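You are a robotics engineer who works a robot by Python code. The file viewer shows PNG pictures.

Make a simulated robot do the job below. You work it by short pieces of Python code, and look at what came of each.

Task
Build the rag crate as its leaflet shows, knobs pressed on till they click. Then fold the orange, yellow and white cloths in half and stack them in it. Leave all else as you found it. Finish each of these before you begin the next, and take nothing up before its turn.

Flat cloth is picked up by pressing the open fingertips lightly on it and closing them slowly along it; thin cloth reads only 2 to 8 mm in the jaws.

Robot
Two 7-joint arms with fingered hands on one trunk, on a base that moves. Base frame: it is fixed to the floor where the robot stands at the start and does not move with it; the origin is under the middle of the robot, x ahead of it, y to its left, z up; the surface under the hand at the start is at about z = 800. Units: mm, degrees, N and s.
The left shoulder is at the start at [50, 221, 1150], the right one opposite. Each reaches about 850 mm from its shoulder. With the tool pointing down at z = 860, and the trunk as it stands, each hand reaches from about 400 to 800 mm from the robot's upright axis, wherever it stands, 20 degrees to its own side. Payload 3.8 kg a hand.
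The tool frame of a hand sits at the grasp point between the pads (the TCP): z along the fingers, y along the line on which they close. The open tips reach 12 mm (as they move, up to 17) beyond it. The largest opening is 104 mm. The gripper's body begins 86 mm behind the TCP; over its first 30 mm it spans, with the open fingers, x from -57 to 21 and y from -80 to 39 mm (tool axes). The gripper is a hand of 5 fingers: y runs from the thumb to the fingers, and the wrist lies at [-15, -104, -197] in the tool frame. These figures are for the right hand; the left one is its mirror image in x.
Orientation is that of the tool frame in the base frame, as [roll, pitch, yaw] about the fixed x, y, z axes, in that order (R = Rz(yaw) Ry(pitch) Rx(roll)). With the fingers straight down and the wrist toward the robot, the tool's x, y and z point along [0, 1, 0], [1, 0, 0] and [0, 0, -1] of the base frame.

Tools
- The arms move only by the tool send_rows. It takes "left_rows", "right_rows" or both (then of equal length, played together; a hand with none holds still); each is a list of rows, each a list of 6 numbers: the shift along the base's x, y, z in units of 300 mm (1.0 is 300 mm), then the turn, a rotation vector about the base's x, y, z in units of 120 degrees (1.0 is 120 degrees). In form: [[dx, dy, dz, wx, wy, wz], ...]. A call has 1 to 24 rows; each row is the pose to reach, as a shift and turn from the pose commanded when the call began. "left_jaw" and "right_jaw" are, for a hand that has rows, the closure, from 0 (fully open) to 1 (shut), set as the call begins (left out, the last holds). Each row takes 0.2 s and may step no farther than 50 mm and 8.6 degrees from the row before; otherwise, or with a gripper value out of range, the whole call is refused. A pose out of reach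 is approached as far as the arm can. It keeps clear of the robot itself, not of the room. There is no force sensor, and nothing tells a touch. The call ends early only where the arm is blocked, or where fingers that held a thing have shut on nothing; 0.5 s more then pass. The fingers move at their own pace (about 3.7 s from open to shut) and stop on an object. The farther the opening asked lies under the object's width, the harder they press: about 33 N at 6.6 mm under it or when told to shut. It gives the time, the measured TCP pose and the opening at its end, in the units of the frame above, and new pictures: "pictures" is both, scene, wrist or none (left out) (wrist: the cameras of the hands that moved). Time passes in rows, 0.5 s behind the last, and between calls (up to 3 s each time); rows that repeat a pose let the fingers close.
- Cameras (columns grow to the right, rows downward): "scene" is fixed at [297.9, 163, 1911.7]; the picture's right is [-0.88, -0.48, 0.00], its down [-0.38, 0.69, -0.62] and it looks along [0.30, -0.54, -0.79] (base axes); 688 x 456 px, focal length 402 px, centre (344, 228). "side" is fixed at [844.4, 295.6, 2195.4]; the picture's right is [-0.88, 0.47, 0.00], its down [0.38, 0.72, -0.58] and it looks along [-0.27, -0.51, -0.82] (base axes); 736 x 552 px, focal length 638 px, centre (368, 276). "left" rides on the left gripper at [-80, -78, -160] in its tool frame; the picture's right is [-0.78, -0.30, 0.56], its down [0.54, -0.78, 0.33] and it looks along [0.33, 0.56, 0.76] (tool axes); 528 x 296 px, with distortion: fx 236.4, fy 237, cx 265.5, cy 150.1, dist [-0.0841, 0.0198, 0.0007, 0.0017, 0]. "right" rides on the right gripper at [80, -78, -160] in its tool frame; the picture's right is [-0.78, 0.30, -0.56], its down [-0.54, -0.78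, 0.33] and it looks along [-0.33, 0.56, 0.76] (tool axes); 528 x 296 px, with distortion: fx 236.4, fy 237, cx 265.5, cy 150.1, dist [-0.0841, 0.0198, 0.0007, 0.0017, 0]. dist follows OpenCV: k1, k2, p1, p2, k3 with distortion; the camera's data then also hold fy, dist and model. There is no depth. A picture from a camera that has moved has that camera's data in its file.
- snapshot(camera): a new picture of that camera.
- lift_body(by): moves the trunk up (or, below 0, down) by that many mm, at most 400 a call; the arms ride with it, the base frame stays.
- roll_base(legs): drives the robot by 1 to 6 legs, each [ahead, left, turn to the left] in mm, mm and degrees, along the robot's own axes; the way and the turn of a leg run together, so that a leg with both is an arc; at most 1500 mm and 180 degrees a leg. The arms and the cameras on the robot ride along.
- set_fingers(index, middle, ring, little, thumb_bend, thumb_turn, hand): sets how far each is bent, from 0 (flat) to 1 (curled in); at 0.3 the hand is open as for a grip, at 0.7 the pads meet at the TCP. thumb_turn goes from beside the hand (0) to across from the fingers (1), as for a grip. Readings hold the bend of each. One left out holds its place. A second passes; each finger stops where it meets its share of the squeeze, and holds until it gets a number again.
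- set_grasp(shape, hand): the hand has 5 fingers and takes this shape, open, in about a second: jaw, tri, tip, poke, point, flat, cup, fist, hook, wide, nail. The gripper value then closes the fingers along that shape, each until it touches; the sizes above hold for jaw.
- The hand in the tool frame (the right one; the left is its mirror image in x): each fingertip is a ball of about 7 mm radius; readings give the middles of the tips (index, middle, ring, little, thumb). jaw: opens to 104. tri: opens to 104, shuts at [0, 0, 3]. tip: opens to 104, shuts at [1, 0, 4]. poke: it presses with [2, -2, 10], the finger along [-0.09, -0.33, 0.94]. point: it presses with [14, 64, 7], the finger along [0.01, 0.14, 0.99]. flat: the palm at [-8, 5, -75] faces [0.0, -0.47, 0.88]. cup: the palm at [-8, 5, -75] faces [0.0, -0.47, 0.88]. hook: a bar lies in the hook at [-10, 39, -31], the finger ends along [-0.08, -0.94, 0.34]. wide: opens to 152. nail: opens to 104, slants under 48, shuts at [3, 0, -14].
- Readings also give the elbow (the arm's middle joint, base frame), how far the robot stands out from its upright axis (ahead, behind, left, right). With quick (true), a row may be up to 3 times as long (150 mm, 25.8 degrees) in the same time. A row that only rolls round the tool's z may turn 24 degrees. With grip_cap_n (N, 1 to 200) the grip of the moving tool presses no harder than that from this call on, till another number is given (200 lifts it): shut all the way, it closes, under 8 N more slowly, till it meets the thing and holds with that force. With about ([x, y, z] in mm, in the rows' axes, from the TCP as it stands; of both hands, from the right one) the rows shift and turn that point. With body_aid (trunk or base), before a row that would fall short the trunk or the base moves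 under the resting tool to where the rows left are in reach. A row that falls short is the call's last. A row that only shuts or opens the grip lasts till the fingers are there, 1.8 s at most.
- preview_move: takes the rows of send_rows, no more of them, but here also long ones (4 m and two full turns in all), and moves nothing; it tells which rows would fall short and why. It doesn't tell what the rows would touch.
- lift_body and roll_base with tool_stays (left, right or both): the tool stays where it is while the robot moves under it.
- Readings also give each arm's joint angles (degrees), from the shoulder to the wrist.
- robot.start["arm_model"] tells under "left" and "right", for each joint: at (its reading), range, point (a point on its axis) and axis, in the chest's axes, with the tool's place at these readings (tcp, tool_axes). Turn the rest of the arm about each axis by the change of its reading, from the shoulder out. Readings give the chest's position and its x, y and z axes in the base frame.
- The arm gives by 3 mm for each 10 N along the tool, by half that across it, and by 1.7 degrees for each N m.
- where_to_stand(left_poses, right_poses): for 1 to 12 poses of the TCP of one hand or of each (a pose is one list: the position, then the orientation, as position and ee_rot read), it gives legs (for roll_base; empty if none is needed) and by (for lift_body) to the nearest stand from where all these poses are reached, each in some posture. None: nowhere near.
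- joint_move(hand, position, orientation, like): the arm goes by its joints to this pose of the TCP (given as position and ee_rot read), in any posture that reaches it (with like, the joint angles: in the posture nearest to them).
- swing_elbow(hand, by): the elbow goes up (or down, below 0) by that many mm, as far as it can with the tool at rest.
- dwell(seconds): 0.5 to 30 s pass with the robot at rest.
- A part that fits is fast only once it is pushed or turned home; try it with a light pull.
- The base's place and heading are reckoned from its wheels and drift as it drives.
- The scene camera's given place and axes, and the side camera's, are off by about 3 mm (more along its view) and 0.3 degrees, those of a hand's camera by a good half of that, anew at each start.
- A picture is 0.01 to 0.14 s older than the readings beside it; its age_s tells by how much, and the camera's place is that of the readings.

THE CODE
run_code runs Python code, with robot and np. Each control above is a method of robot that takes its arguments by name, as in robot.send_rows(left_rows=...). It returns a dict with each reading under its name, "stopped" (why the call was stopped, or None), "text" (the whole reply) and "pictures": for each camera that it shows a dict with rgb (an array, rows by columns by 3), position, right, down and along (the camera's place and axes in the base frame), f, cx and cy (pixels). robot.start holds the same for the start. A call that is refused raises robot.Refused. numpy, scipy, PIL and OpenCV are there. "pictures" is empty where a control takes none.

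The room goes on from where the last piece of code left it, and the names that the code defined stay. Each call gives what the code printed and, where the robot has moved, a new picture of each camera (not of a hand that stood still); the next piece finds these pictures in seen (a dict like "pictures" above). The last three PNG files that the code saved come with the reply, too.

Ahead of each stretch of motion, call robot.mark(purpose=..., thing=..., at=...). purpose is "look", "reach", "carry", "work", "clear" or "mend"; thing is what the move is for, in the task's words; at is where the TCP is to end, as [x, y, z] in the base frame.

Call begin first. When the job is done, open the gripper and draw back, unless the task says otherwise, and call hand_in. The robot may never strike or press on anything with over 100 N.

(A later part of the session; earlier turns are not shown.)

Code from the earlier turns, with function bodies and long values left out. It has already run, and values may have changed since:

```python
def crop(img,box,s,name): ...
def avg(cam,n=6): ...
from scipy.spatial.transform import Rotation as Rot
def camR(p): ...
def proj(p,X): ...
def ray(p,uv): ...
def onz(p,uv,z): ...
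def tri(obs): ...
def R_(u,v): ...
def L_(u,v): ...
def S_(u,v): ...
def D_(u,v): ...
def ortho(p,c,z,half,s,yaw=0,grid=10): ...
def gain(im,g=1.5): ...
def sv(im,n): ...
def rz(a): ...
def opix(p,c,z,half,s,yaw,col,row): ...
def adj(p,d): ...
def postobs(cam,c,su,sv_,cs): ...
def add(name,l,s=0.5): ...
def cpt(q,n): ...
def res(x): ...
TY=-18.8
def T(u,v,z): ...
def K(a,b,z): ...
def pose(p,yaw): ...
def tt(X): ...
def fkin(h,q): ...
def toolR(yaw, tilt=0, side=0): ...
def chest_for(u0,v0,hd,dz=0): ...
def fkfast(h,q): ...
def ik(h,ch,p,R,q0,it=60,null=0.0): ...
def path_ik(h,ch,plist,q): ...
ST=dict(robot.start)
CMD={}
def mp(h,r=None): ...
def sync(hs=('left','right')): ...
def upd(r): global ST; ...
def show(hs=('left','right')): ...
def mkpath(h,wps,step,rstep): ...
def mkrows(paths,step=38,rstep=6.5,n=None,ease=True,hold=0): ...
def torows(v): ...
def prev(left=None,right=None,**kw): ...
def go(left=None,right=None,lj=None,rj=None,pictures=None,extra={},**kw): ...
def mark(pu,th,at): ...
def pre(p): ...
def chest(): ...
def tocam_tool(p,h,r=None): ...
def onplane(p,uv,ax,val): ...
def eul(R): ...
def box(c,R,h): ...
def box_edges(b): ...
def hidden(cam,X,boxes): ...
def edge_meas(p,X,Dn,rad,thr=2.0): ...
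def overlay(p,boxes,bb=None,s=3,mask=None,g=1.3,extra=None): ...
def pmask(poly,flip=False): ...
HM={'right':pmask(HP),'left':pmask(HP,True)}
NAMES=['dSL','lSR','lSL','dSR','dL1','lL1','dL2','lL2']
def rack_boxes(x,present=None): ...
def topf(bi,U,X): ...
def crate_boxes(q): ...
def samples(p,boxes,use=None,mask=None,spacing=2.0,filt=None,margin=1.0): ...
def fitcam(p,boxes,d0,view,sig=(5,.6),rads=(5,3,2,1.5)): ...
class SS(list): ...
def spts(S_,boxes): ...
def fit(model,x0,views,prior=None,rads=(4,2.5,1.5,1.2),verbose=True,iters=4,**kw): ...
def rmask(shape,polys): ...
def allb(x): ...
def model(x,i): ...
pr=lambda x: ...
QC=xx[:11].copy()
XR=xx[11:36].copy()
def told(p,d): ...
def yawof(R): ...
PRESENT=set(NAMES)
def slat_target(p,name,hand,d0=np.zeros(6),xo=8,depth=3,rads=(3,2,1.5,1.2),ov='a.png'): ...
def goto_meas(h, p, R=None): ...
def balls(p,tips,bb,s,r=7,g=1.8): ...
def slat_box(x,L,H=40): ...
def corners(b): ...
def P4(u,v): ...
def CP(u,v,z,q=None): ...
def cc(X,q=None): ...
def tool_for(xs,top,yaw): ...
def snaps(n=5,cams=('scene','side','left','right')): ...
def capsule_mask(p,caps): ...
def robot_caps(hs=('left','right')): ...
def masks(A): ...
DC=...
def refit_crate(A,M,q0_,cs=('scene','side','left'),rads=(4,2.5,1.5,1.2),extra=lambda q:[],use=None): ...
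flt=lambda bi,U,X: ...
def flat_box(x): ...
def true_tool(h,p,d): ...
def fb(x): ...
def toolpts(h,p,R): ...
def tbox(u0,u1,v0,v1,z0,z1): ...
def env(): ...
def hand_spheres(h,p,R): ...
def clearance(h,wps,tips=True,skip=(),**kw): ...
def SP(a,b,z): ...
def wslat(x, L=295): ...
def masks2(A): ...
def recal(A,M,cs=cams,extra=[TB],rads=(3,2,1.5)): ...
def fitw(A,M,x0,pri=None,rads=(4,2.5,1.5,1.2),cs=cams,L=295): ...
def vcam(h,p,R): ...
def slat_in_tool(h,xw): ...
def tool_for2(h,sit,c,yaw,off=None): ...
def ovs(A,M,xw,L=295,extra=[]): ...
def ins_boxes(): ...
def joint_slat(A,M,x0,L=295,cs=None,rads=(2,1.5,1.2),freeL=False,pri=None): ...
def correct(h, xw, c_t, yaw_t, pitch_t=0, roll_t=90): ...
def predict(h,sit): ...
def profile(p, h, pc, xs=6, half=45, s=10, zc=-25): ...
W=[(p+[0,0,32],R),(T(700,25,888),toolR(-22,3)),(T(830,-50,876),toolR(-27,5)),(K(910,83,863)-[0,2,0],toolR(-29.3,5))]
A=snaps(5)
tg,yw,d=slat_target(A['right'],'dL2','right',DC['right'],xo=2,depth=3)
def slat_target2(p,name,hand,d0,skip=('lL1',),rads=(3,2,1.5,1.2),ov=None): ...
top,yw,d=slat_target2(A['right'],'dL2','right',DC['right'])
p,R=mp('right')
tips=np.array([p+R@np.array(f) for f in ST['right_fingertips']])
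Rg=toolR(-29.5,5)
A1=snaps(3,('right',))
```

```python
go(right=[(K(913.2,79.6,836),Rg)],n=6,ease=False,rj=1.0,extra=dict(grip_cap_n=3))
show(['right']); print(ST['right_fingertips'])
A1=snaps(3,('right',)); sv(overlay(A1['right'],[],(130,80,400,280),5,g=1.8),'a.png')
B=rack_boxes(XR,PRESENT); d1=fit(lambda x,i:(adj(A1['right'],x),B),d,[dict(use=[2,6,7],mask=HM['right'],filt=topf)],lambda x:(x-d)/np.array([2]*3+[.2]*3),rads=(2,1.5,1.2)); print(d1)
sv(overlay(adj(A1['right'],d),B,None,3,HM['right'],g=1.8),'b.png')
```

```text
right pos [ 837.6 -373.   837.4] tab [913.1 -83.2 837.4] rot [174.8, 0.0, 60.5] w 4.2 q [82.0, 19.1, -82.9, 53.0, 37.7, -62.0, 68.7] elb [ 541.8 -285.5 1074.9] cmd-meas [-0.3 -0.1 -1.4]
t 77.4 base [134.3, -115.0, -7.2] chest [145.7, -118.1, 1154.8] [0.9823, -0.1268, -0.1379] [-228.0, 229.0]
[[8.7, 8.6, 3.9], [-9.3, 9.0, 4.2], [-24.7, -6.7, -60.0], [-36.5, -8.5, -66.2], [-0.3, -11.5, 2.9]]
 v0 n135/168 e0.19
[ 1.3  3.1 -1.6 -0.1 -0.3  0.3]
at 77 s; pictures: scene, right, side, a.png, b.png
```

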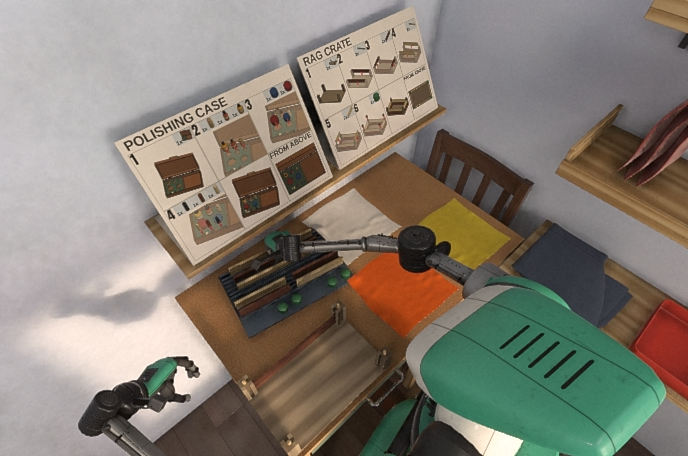

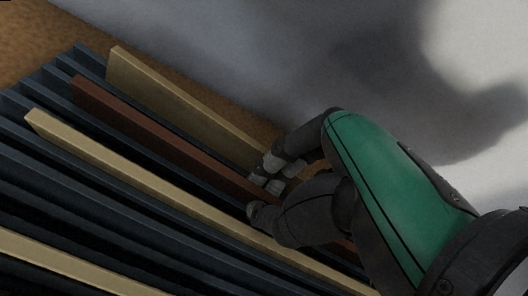

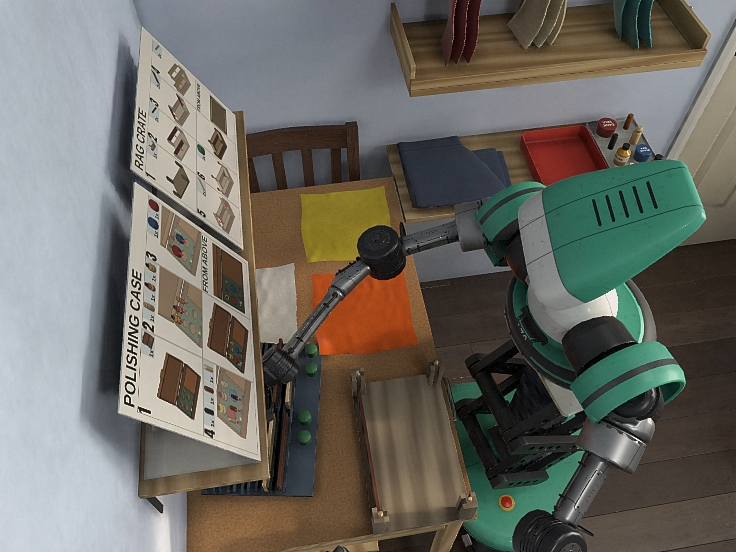

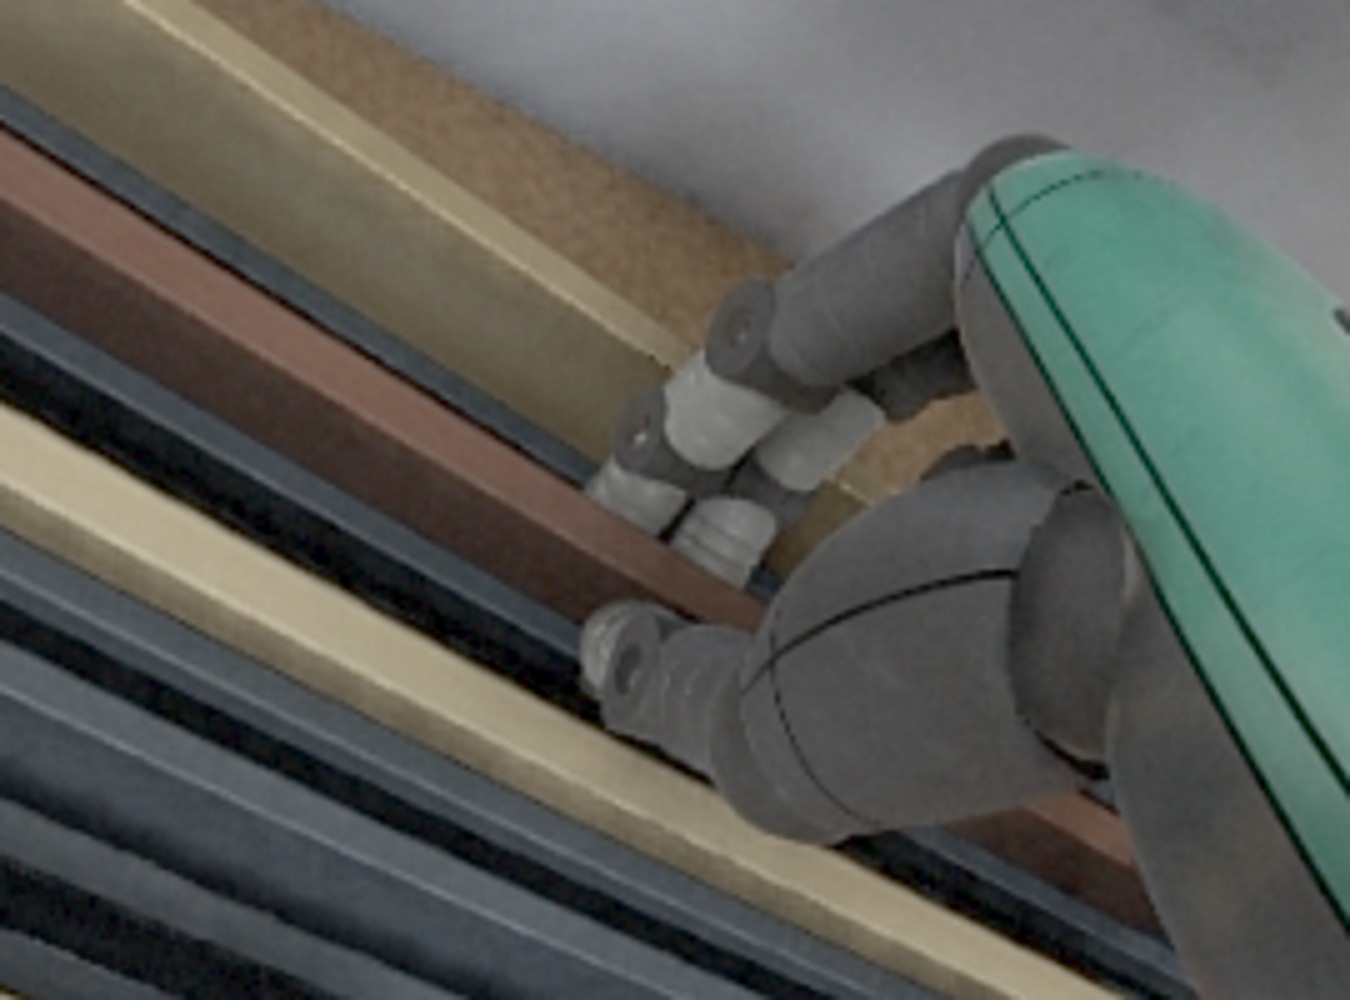

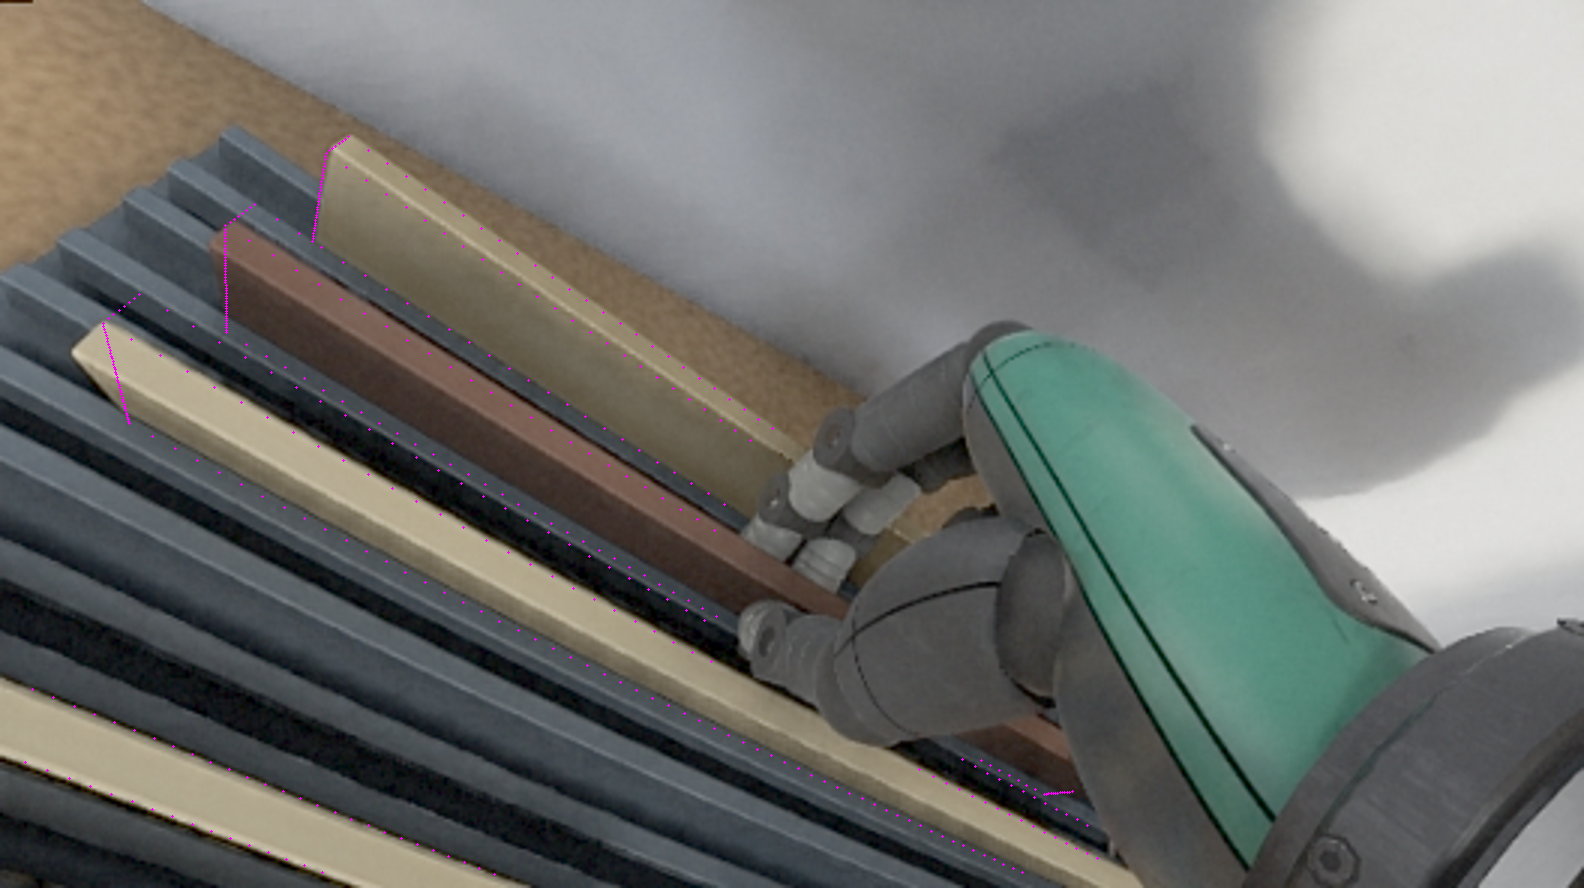

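```python
p,R=mp('right')
Wl=[(K(913.2,79.6,850),Rg),(K(910,79.6,886),toolR(-29.5,12))]
Wc=[(K(850,82,900),toolR(-28,12)),(T(720,0,945),toolR(-23,8)),(T(560,55,950),toolR(-19.5,4)),(CP(-90,-2,944),toolR(QC[2],3))]
clearance('right',Wl+Wc,skip=('rack',)); prev(right=Wl+Wc)
print(ST['stands out'])
```

```text
right 17 rows; joint margin 6; near: {('wrist', 'shelf'): (23, 0)}
17 rows: every row is in reach
right fingertips at the last pose, as now bent (base frame): [[456.0, -79.0, 941.0], [450.0, -96.0, 941.0], [427.0, -104.0, 1004.0], [422.0, -114.0, 1010.0], [435.0, -81.0, 941.0]]
[770.0, 370.0, 460.0, 360.0]
at 77 s; pictures: scene, side
```

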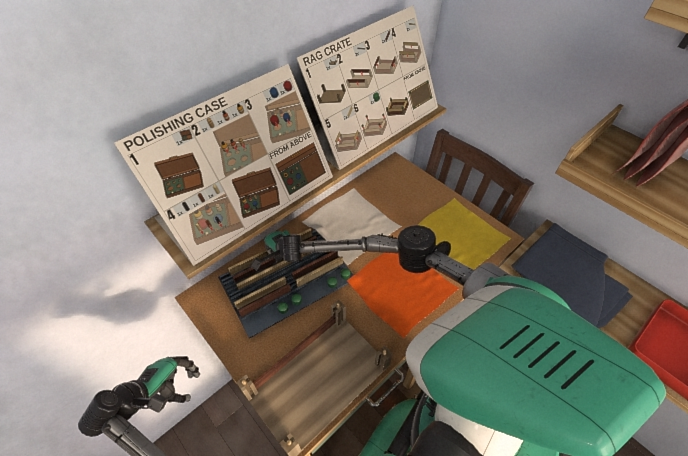

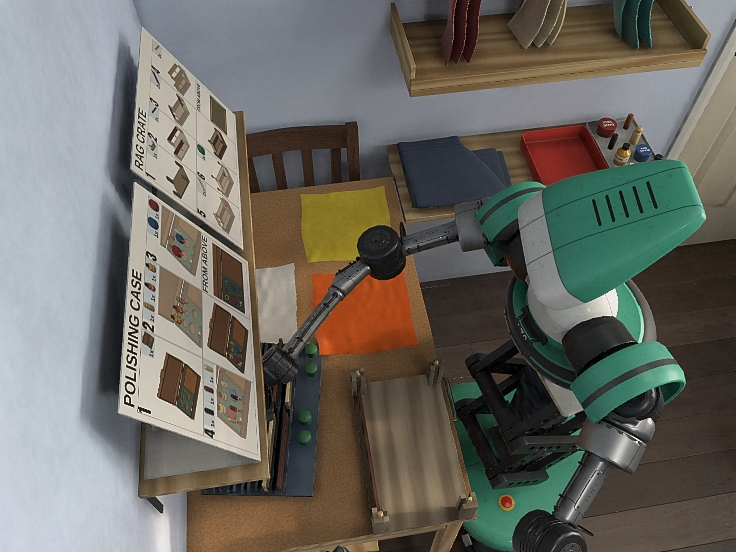

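```python
mark('carry','second dark long slat',CP(-90,0,838))
go(right=[(K(913.2,79.6,837.5),Rg)],n=2,ease=False,rj=1.0,extra=dict(grip_cap_n=16))
print(ST['right_fingertips'],ST['right_gripper_width'])
go(right=[(K(913.2,79.6,851),Rg),(K(910,79.6,887),toolR(-29.5,12))],step=9,rstep=2.5)
PRESENT.discard('dL2')
show(['right']); print(ST['right_fingertips'])
A=snaps(4); M=masks2(A)
sv(overlay(A['right'],[],None,3,g=1.8),'a.png')
```

```text
[[10.2, 8.0, 4.1], [-10.0, 7.9, 4.4], [-25.0, -5.3, -64.1], [-37.5, -4.2, -69.9], [1.0, -9.9, 2.6]] 3.2
right pos [ 834.3 -370.9  888.3] tab [909.3 -82.2 888.3] rot [168.1, 0.0, 60.5] w 3.2 q [84.2, 24.3, -82.7, 65.6, 31.3, -67.4, 74.4] elb [ 543.3 -311.5 1087. ] cmd-meas [ 0.2 -0.7 -1.3]
t 80.6 base [134.3, -115.0, -7.2] chest [146.1, -118.4, 1154.8] [0.9823, -0.1267, -0.1383] [-228.0, 229.0]
[[8.5, 8.1, 4.8], [-10.0, 7.9, 4.4], [-25.0, -5.3, -64.1], [-37.5, -4.2, -69.9], [1.0, -9.9, 2.6]]
at 81 s; pictures: scene, right, side, a.png
```

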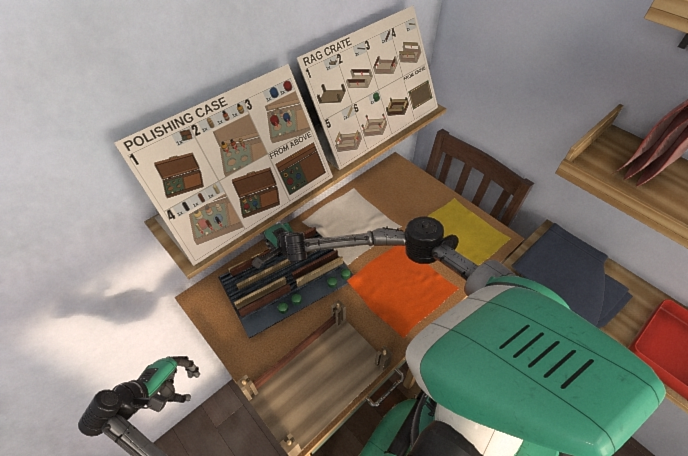

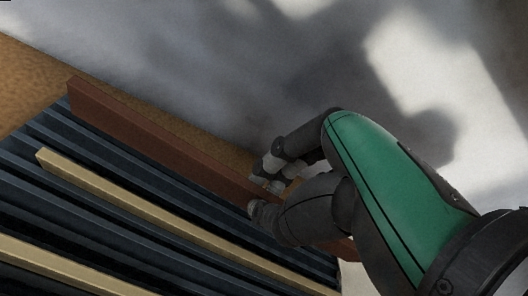

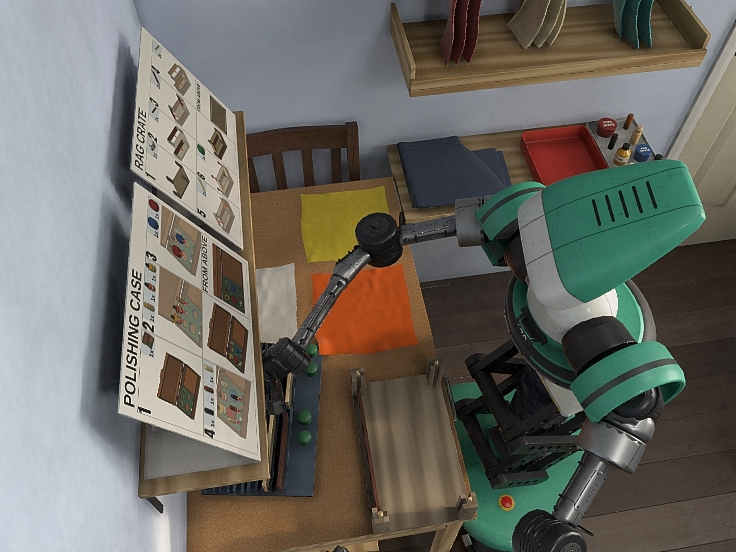

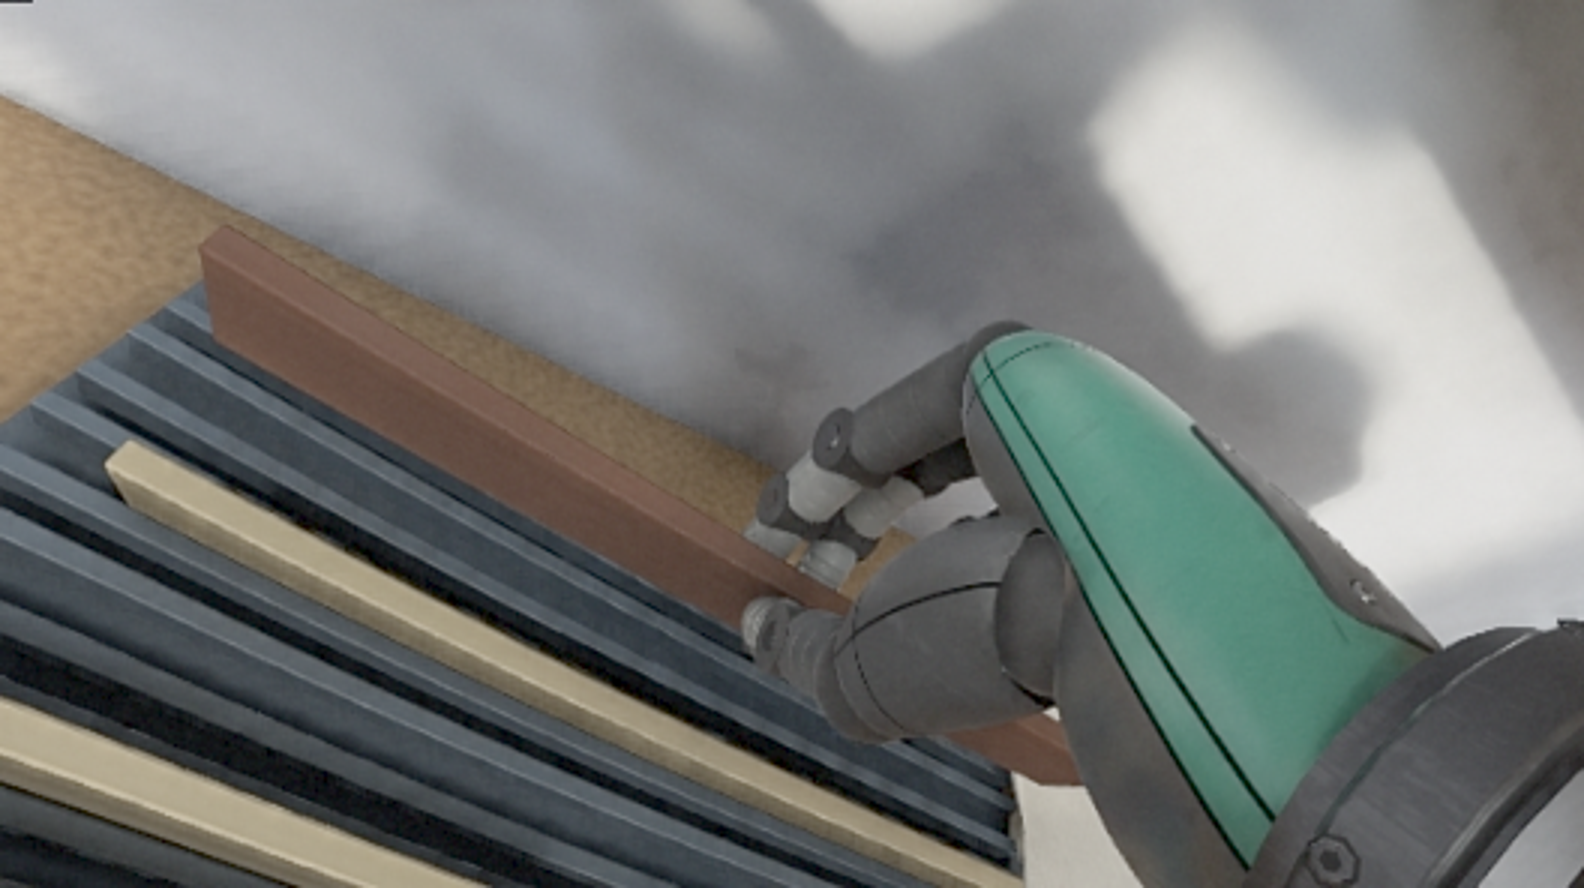

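```python
def seat0(h,c,roll=3.0):
    # slat in tool for an upright slat under a tool tilted by roll
    Rt=toolR(0,roll); return np.array(c,float),Rt.T@wslat([0,0,0,0,90,0])[1]
sit=seat0('right',[1.5,-0.5,10])
x0=predict('right',sit)
xw=fitw(A,M,x0,pri=lambda x:(x-x0)/np.array([3,3,3,2,4,2]),cs=('right',))
print(x0,xw,fit.sd); sit=slat_in_tool('right',xw); print(sit[0], np.degrees(Rot.from_matrix(sit[1]@seat0('right',[0,0,0],0)[1].T).as_rotvec()))
ovs(A,M,xw)
pt,Rt=tool_for2('right',sit,CP(-90,0,935),QC[2]); print(pt,eul(Rt))
Wc=[(K(850,82,903),toolR(-28,12)),(T(730,0,948),toolR(-23,9)),(T(570,55,952),toolR(-20,5)),(pt,Rt)]
Wl_=[(T(520,320,940),CMD['left'][1])]
clearance('right',Wc,skip=('rack',)); clearance('left',Wl_); prev(right=Wc,left=Wl_)
v=vcam('left',*Wl_[0]); print(proj(v,np.array([CP(-90,155,895),CP(-90,-155,895),CP(-90,155,812),CP(90,155,895)])))
```

```text
v0 n70/122 e0.30
[ 836.6 -369.   879.4  -29.4   80.8    0.3] [ 837.3 -368.9  878.1  -28.    88.1    1.5] [1.5 0.9 1.3 0.5 1.  0.9]
[ 1.9 -0.3 11.4] [10.4  1.4 -1.2]
[443.  -84.6 945.3] [170.00318300662173, 1.4912184059959255, 69.456438066294]
right 15 rows; joint margin 3; near: {}
left 6 rows; joint margin 18; near: {}
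15 rows: every row is in reach
left fingertips at the last pose, as now bent (base frame): [[596.0, 110.0, 940.0], [612.0, 117.0, 934.0], [629.0, 161.0, 984.0], [641.0, 168.0, 987.0], [582.0, 159.0, 938.0]]
right fingertips at the last pose, as now bent (base frame): [[454.0, -79.0, 943.0], [448.0, -96.0, 943.0], [420.0, -101.0, 1009.0], [415.0, -111.0, 1015.0], [434.0, -81.0, 941.0]]
[[386.2 145.5]
 [432.8 -17.2]
 [375.5 178.1]
 [240.9 108.6]]
at 81 s; pictures: scene, side, a.png, b.png
```

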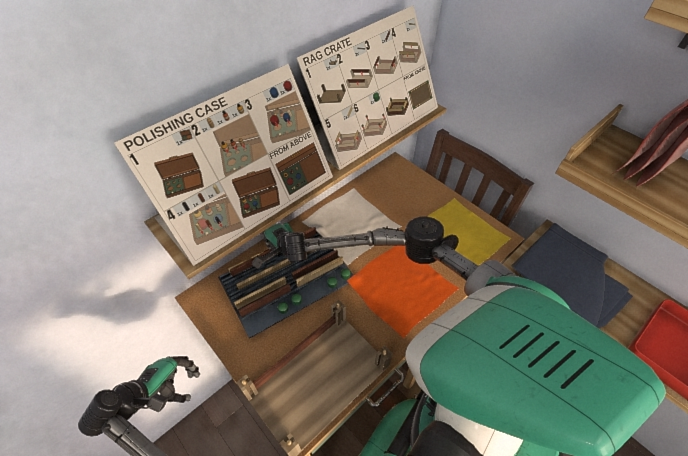

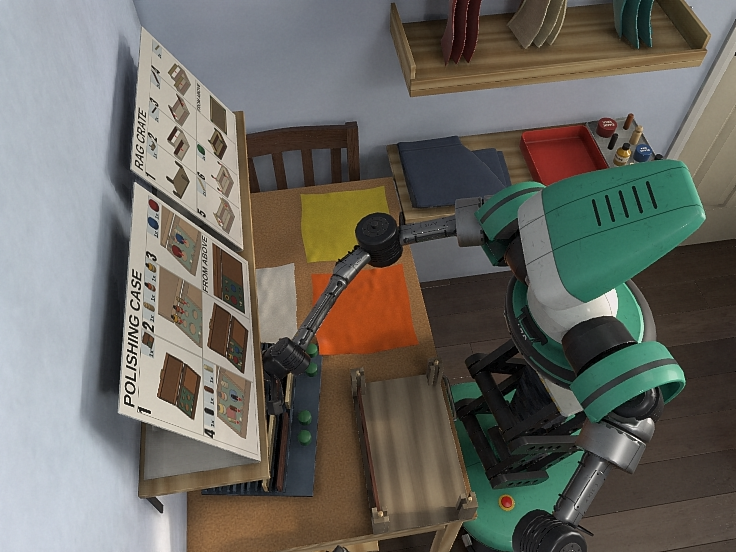

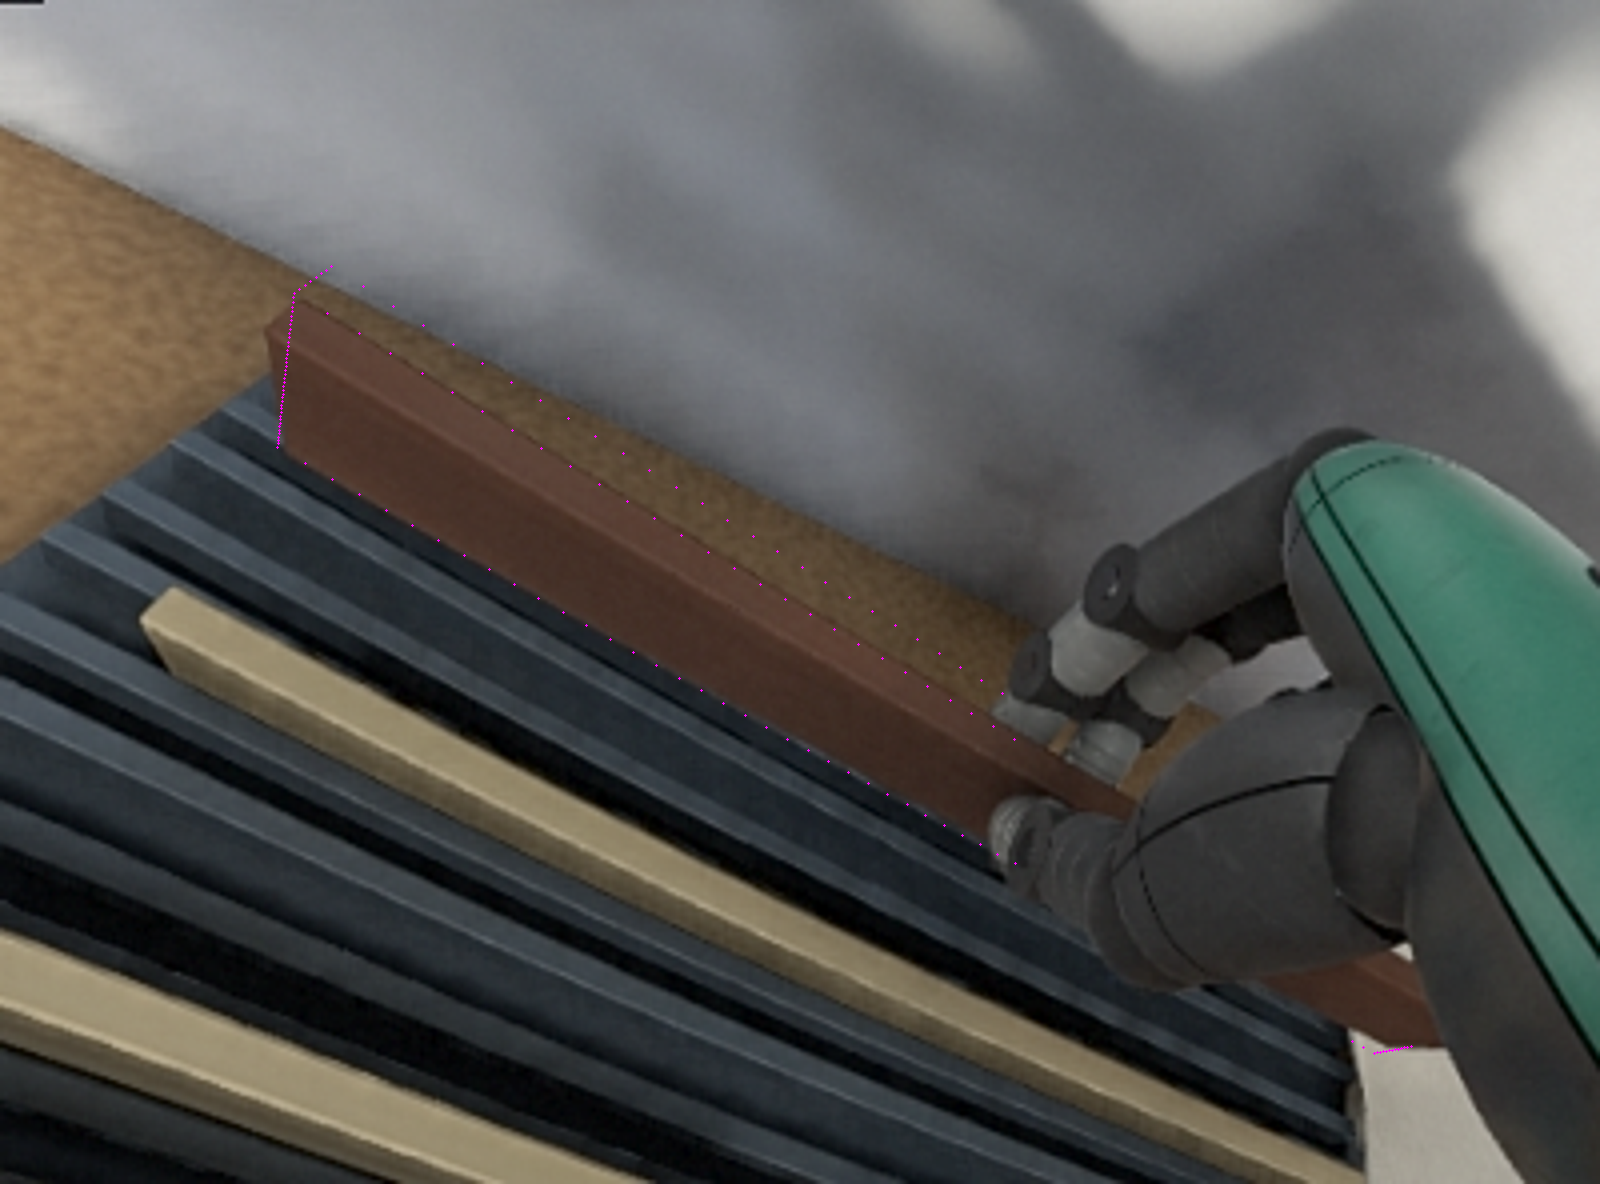

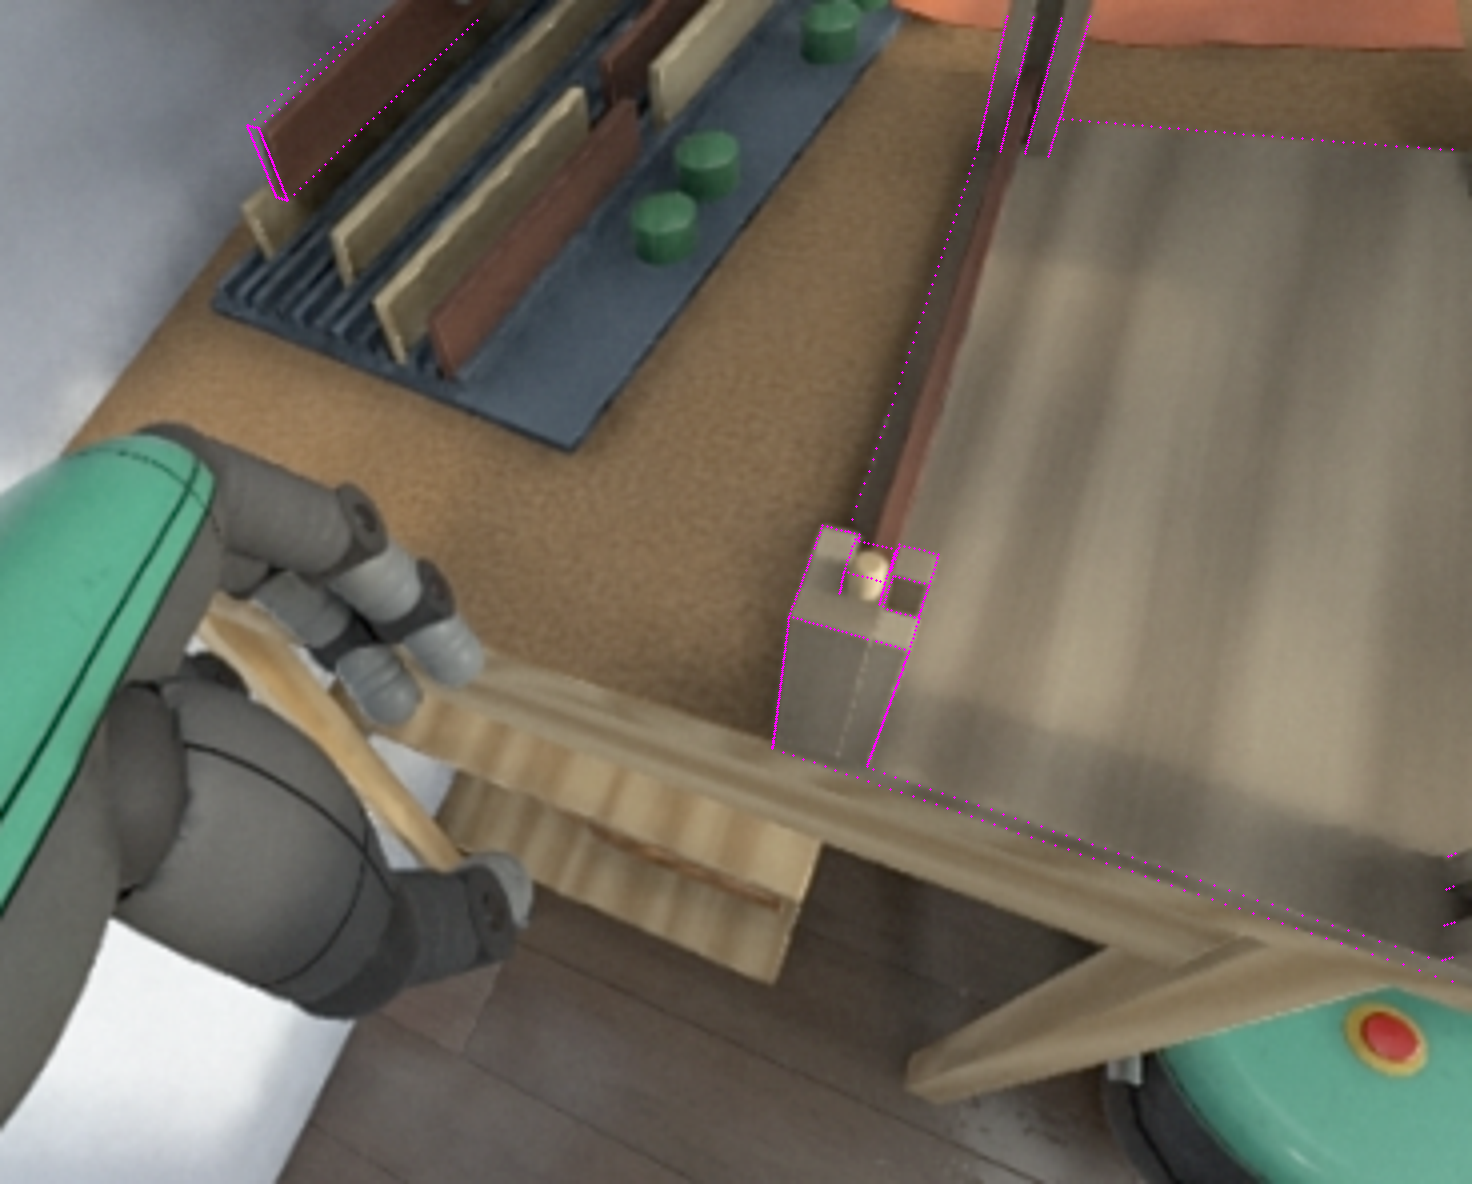

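```python
DC['right']=d.copy()
for r0 in (70,76):
    x0=predict('right',seat0('right',[1.5,-0.5,10])); x0[4]=r0
    xw=fitw(A,M,x0,pri=lambda x:(x-x0)/np.array([3,3,3,2,8,2]),cs=('right','left'),rads=(2.5,2,1.5,1.2))
    print(x0,xw,fit.sd); sit=slat_in_tool('right',xw); print(sit[0], np.degrees(Rot.from_matrix(sit[1]@seat0('right',[0,0,0],0)[1].T).as_rotvec()))
ovs(A,M,xw)
```

```text
v0 n74/123 e0.35 v1 n98/126 e0.27
[ 838.7 -367.8  878.7  -29.2   70.     0. ] [ 838.1 -365.8  878.2  -28.6   74.6   -0.2] [0.3 0.3 0.6 0.2 0.6 0.3]
[ 2.9 -2.  10.1] [-3.1 -0.1 -0.6]
 v0 n18/122 e0.08 v1 n94/124 e0.07
[ 838.7 -367.8  878.7  -29.2   76.     0. ] [ 838.7 -366.8  878.   -28.7   76.5   -0.3] [0.3 0.3 0.6 0.2 0.9 0.3]
[ 2.3 -1.1 10.6] [-1.2 -0.2 -0.5]
at 81 s; pictures: a.png, b.png
```

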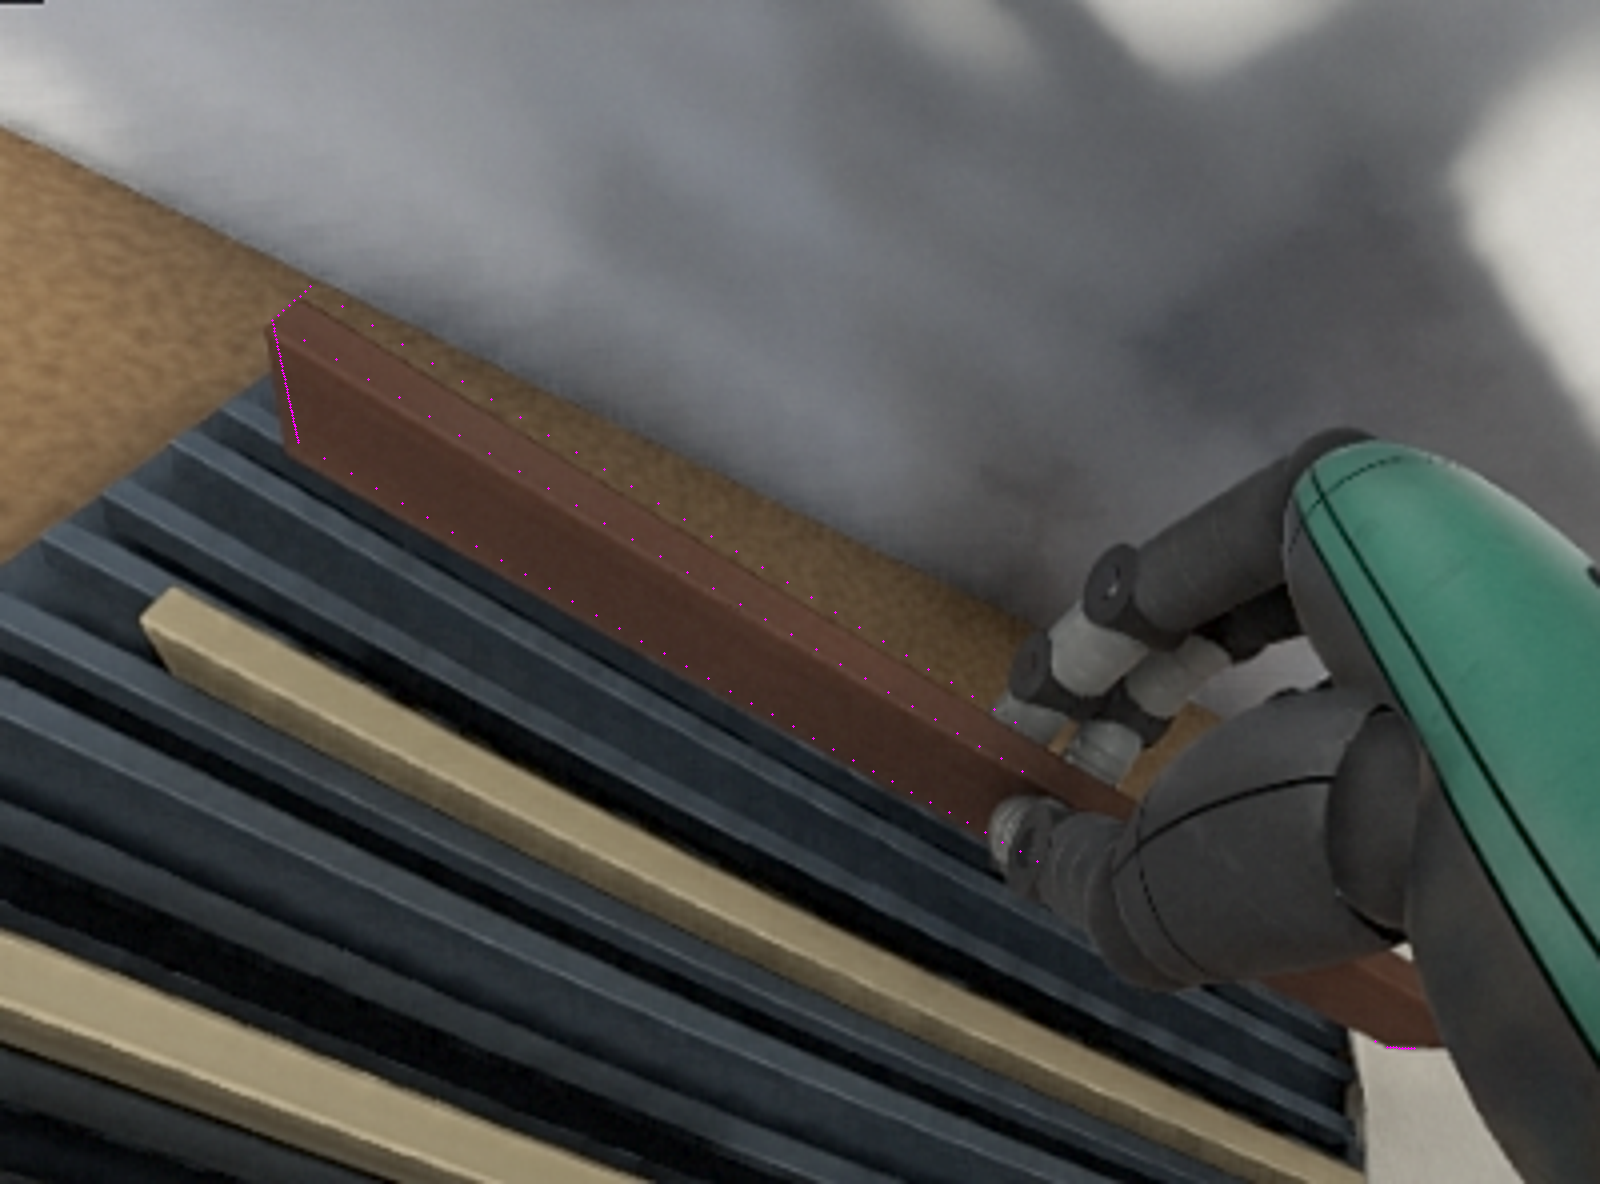

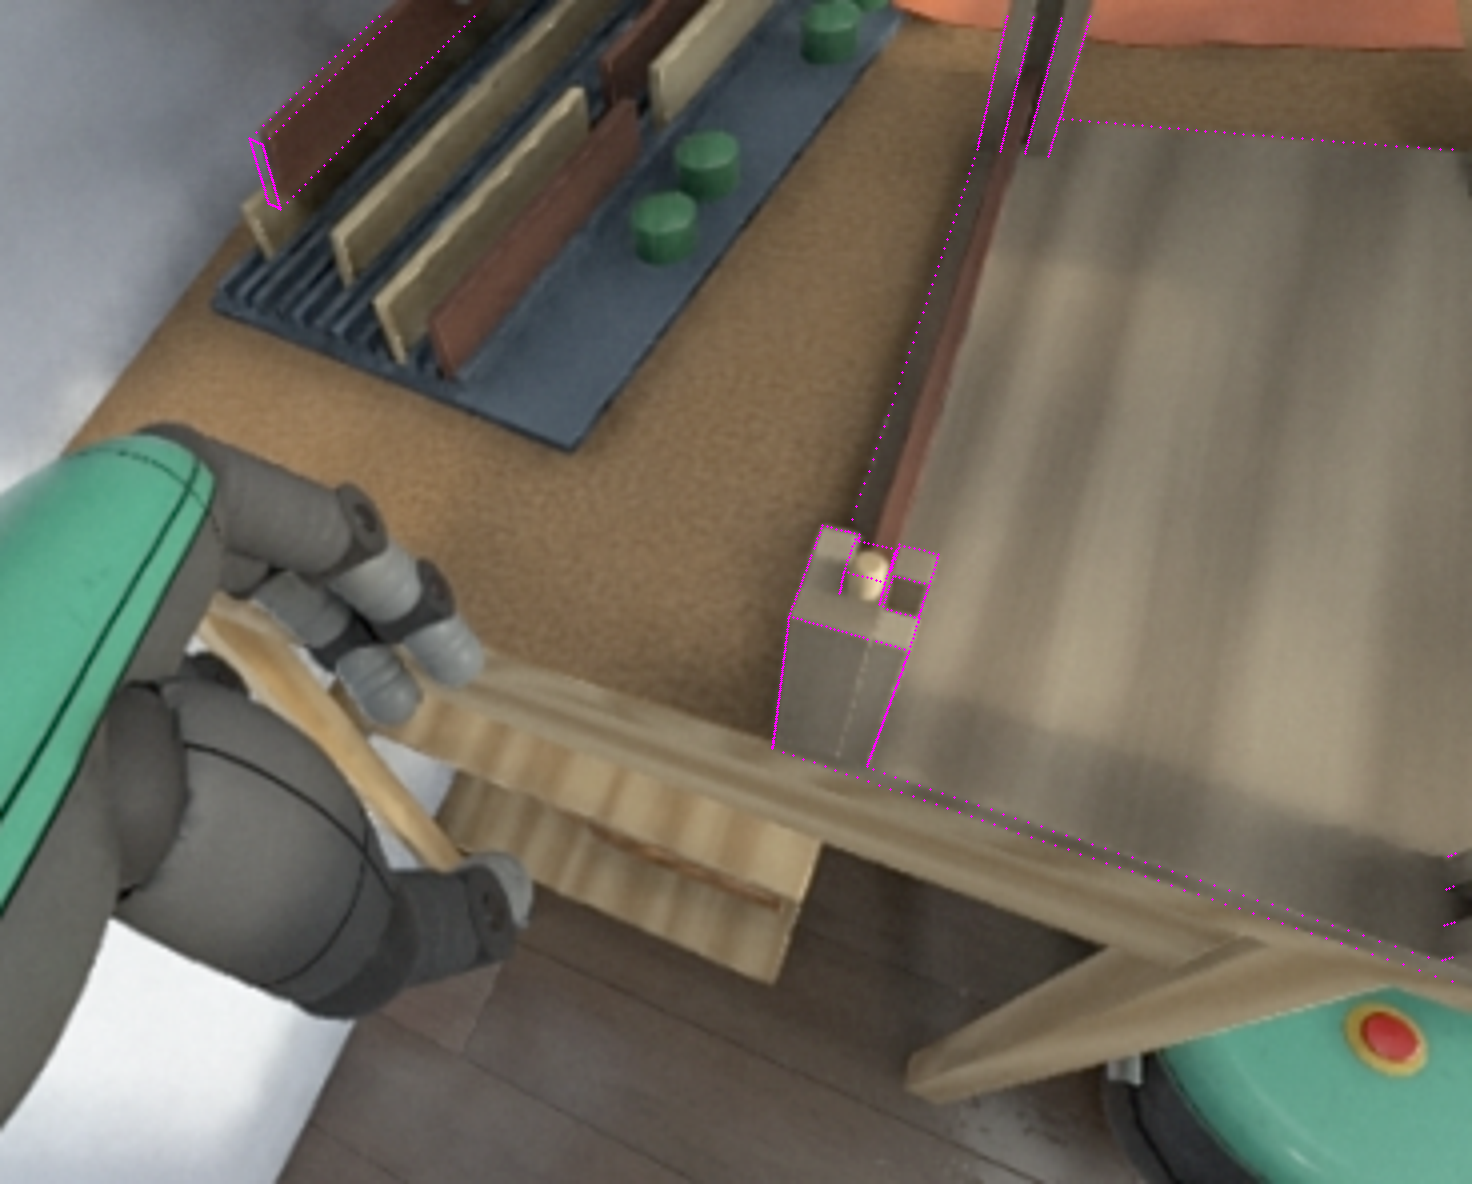

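```python
x0=predict('right',seat0('right',[2.5,-2.8,10],-1.5))
xw=fitw(A,M,x0,pri=lambda x:(x-x0)/np.array([1.5,1.5,1.5,2,3,2]),cs=('right',),rads=(2.5,2,1.5,1.2))
sit=slat_in_tool('right',xw); print(sit[0], np.degrees(Rot.from_matrix(sit[1]@seat0('right',[0,0,0],0)[1].T).as_rotvec()))
sv(overlay(adj(A['right'],DC['right']),[wslat(xw)],(0,0,400,296),4,M['right']),'a.png')
pt,Rt=tool_for2('right',sit,CP(-90,0,936),QC[2]); print(pt,eul(Rt))
Wc=[(K(850,82,903),toolR(-28,12)),(T(730,0,948),toolR(-23,8)),(T(570,55,952),toolR(-20,2)),(pt,Rt)]
for pl,Rl in [(T(520,320,940),toolR(TY-45,0,-20)),(T(520,310,940),toolR(TY-45,10,-20)),(T(520,320,950),toolR(TY-45,12,-25))]:
    v=vcam('left',pl,Rl); print(proj(v,np.array([CP(-90,155,895),CP(-90,-155,895),CP(-90,-147,935),CP(-90,155,812),CP(90,155,895)])).ravel(), cc(v['position']))
clearance('right',Wc,skip=('rack',))
```

```text
v0 n116/123 e0.12
[ 1.5 -2.6 10.6] [-0.2  0.4 -1.3]
[445.  -87.2 946.3] [-179.44431061398197, 0.4086049567055955, 69.27189837191479]
[386.2 145.5 432.8 -17.2 440.8 -44.3 375.5 178.1 240.9 108.6] [ -88.5  295.1 1118.4]
[388.  161.  429.6  13.8 433.3 -10.5 382.8 200.3 245.1 130.2] [-109.6  306.1 1102.3]
[384.1 167.3 419.6  39.4 423.5  18.  376.3 206.7 248.  135. ] [-102.8  331.3 1109.5]
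right 15 rows; joint margin 6; near: {}
at 81 s; pictures: a.png
```

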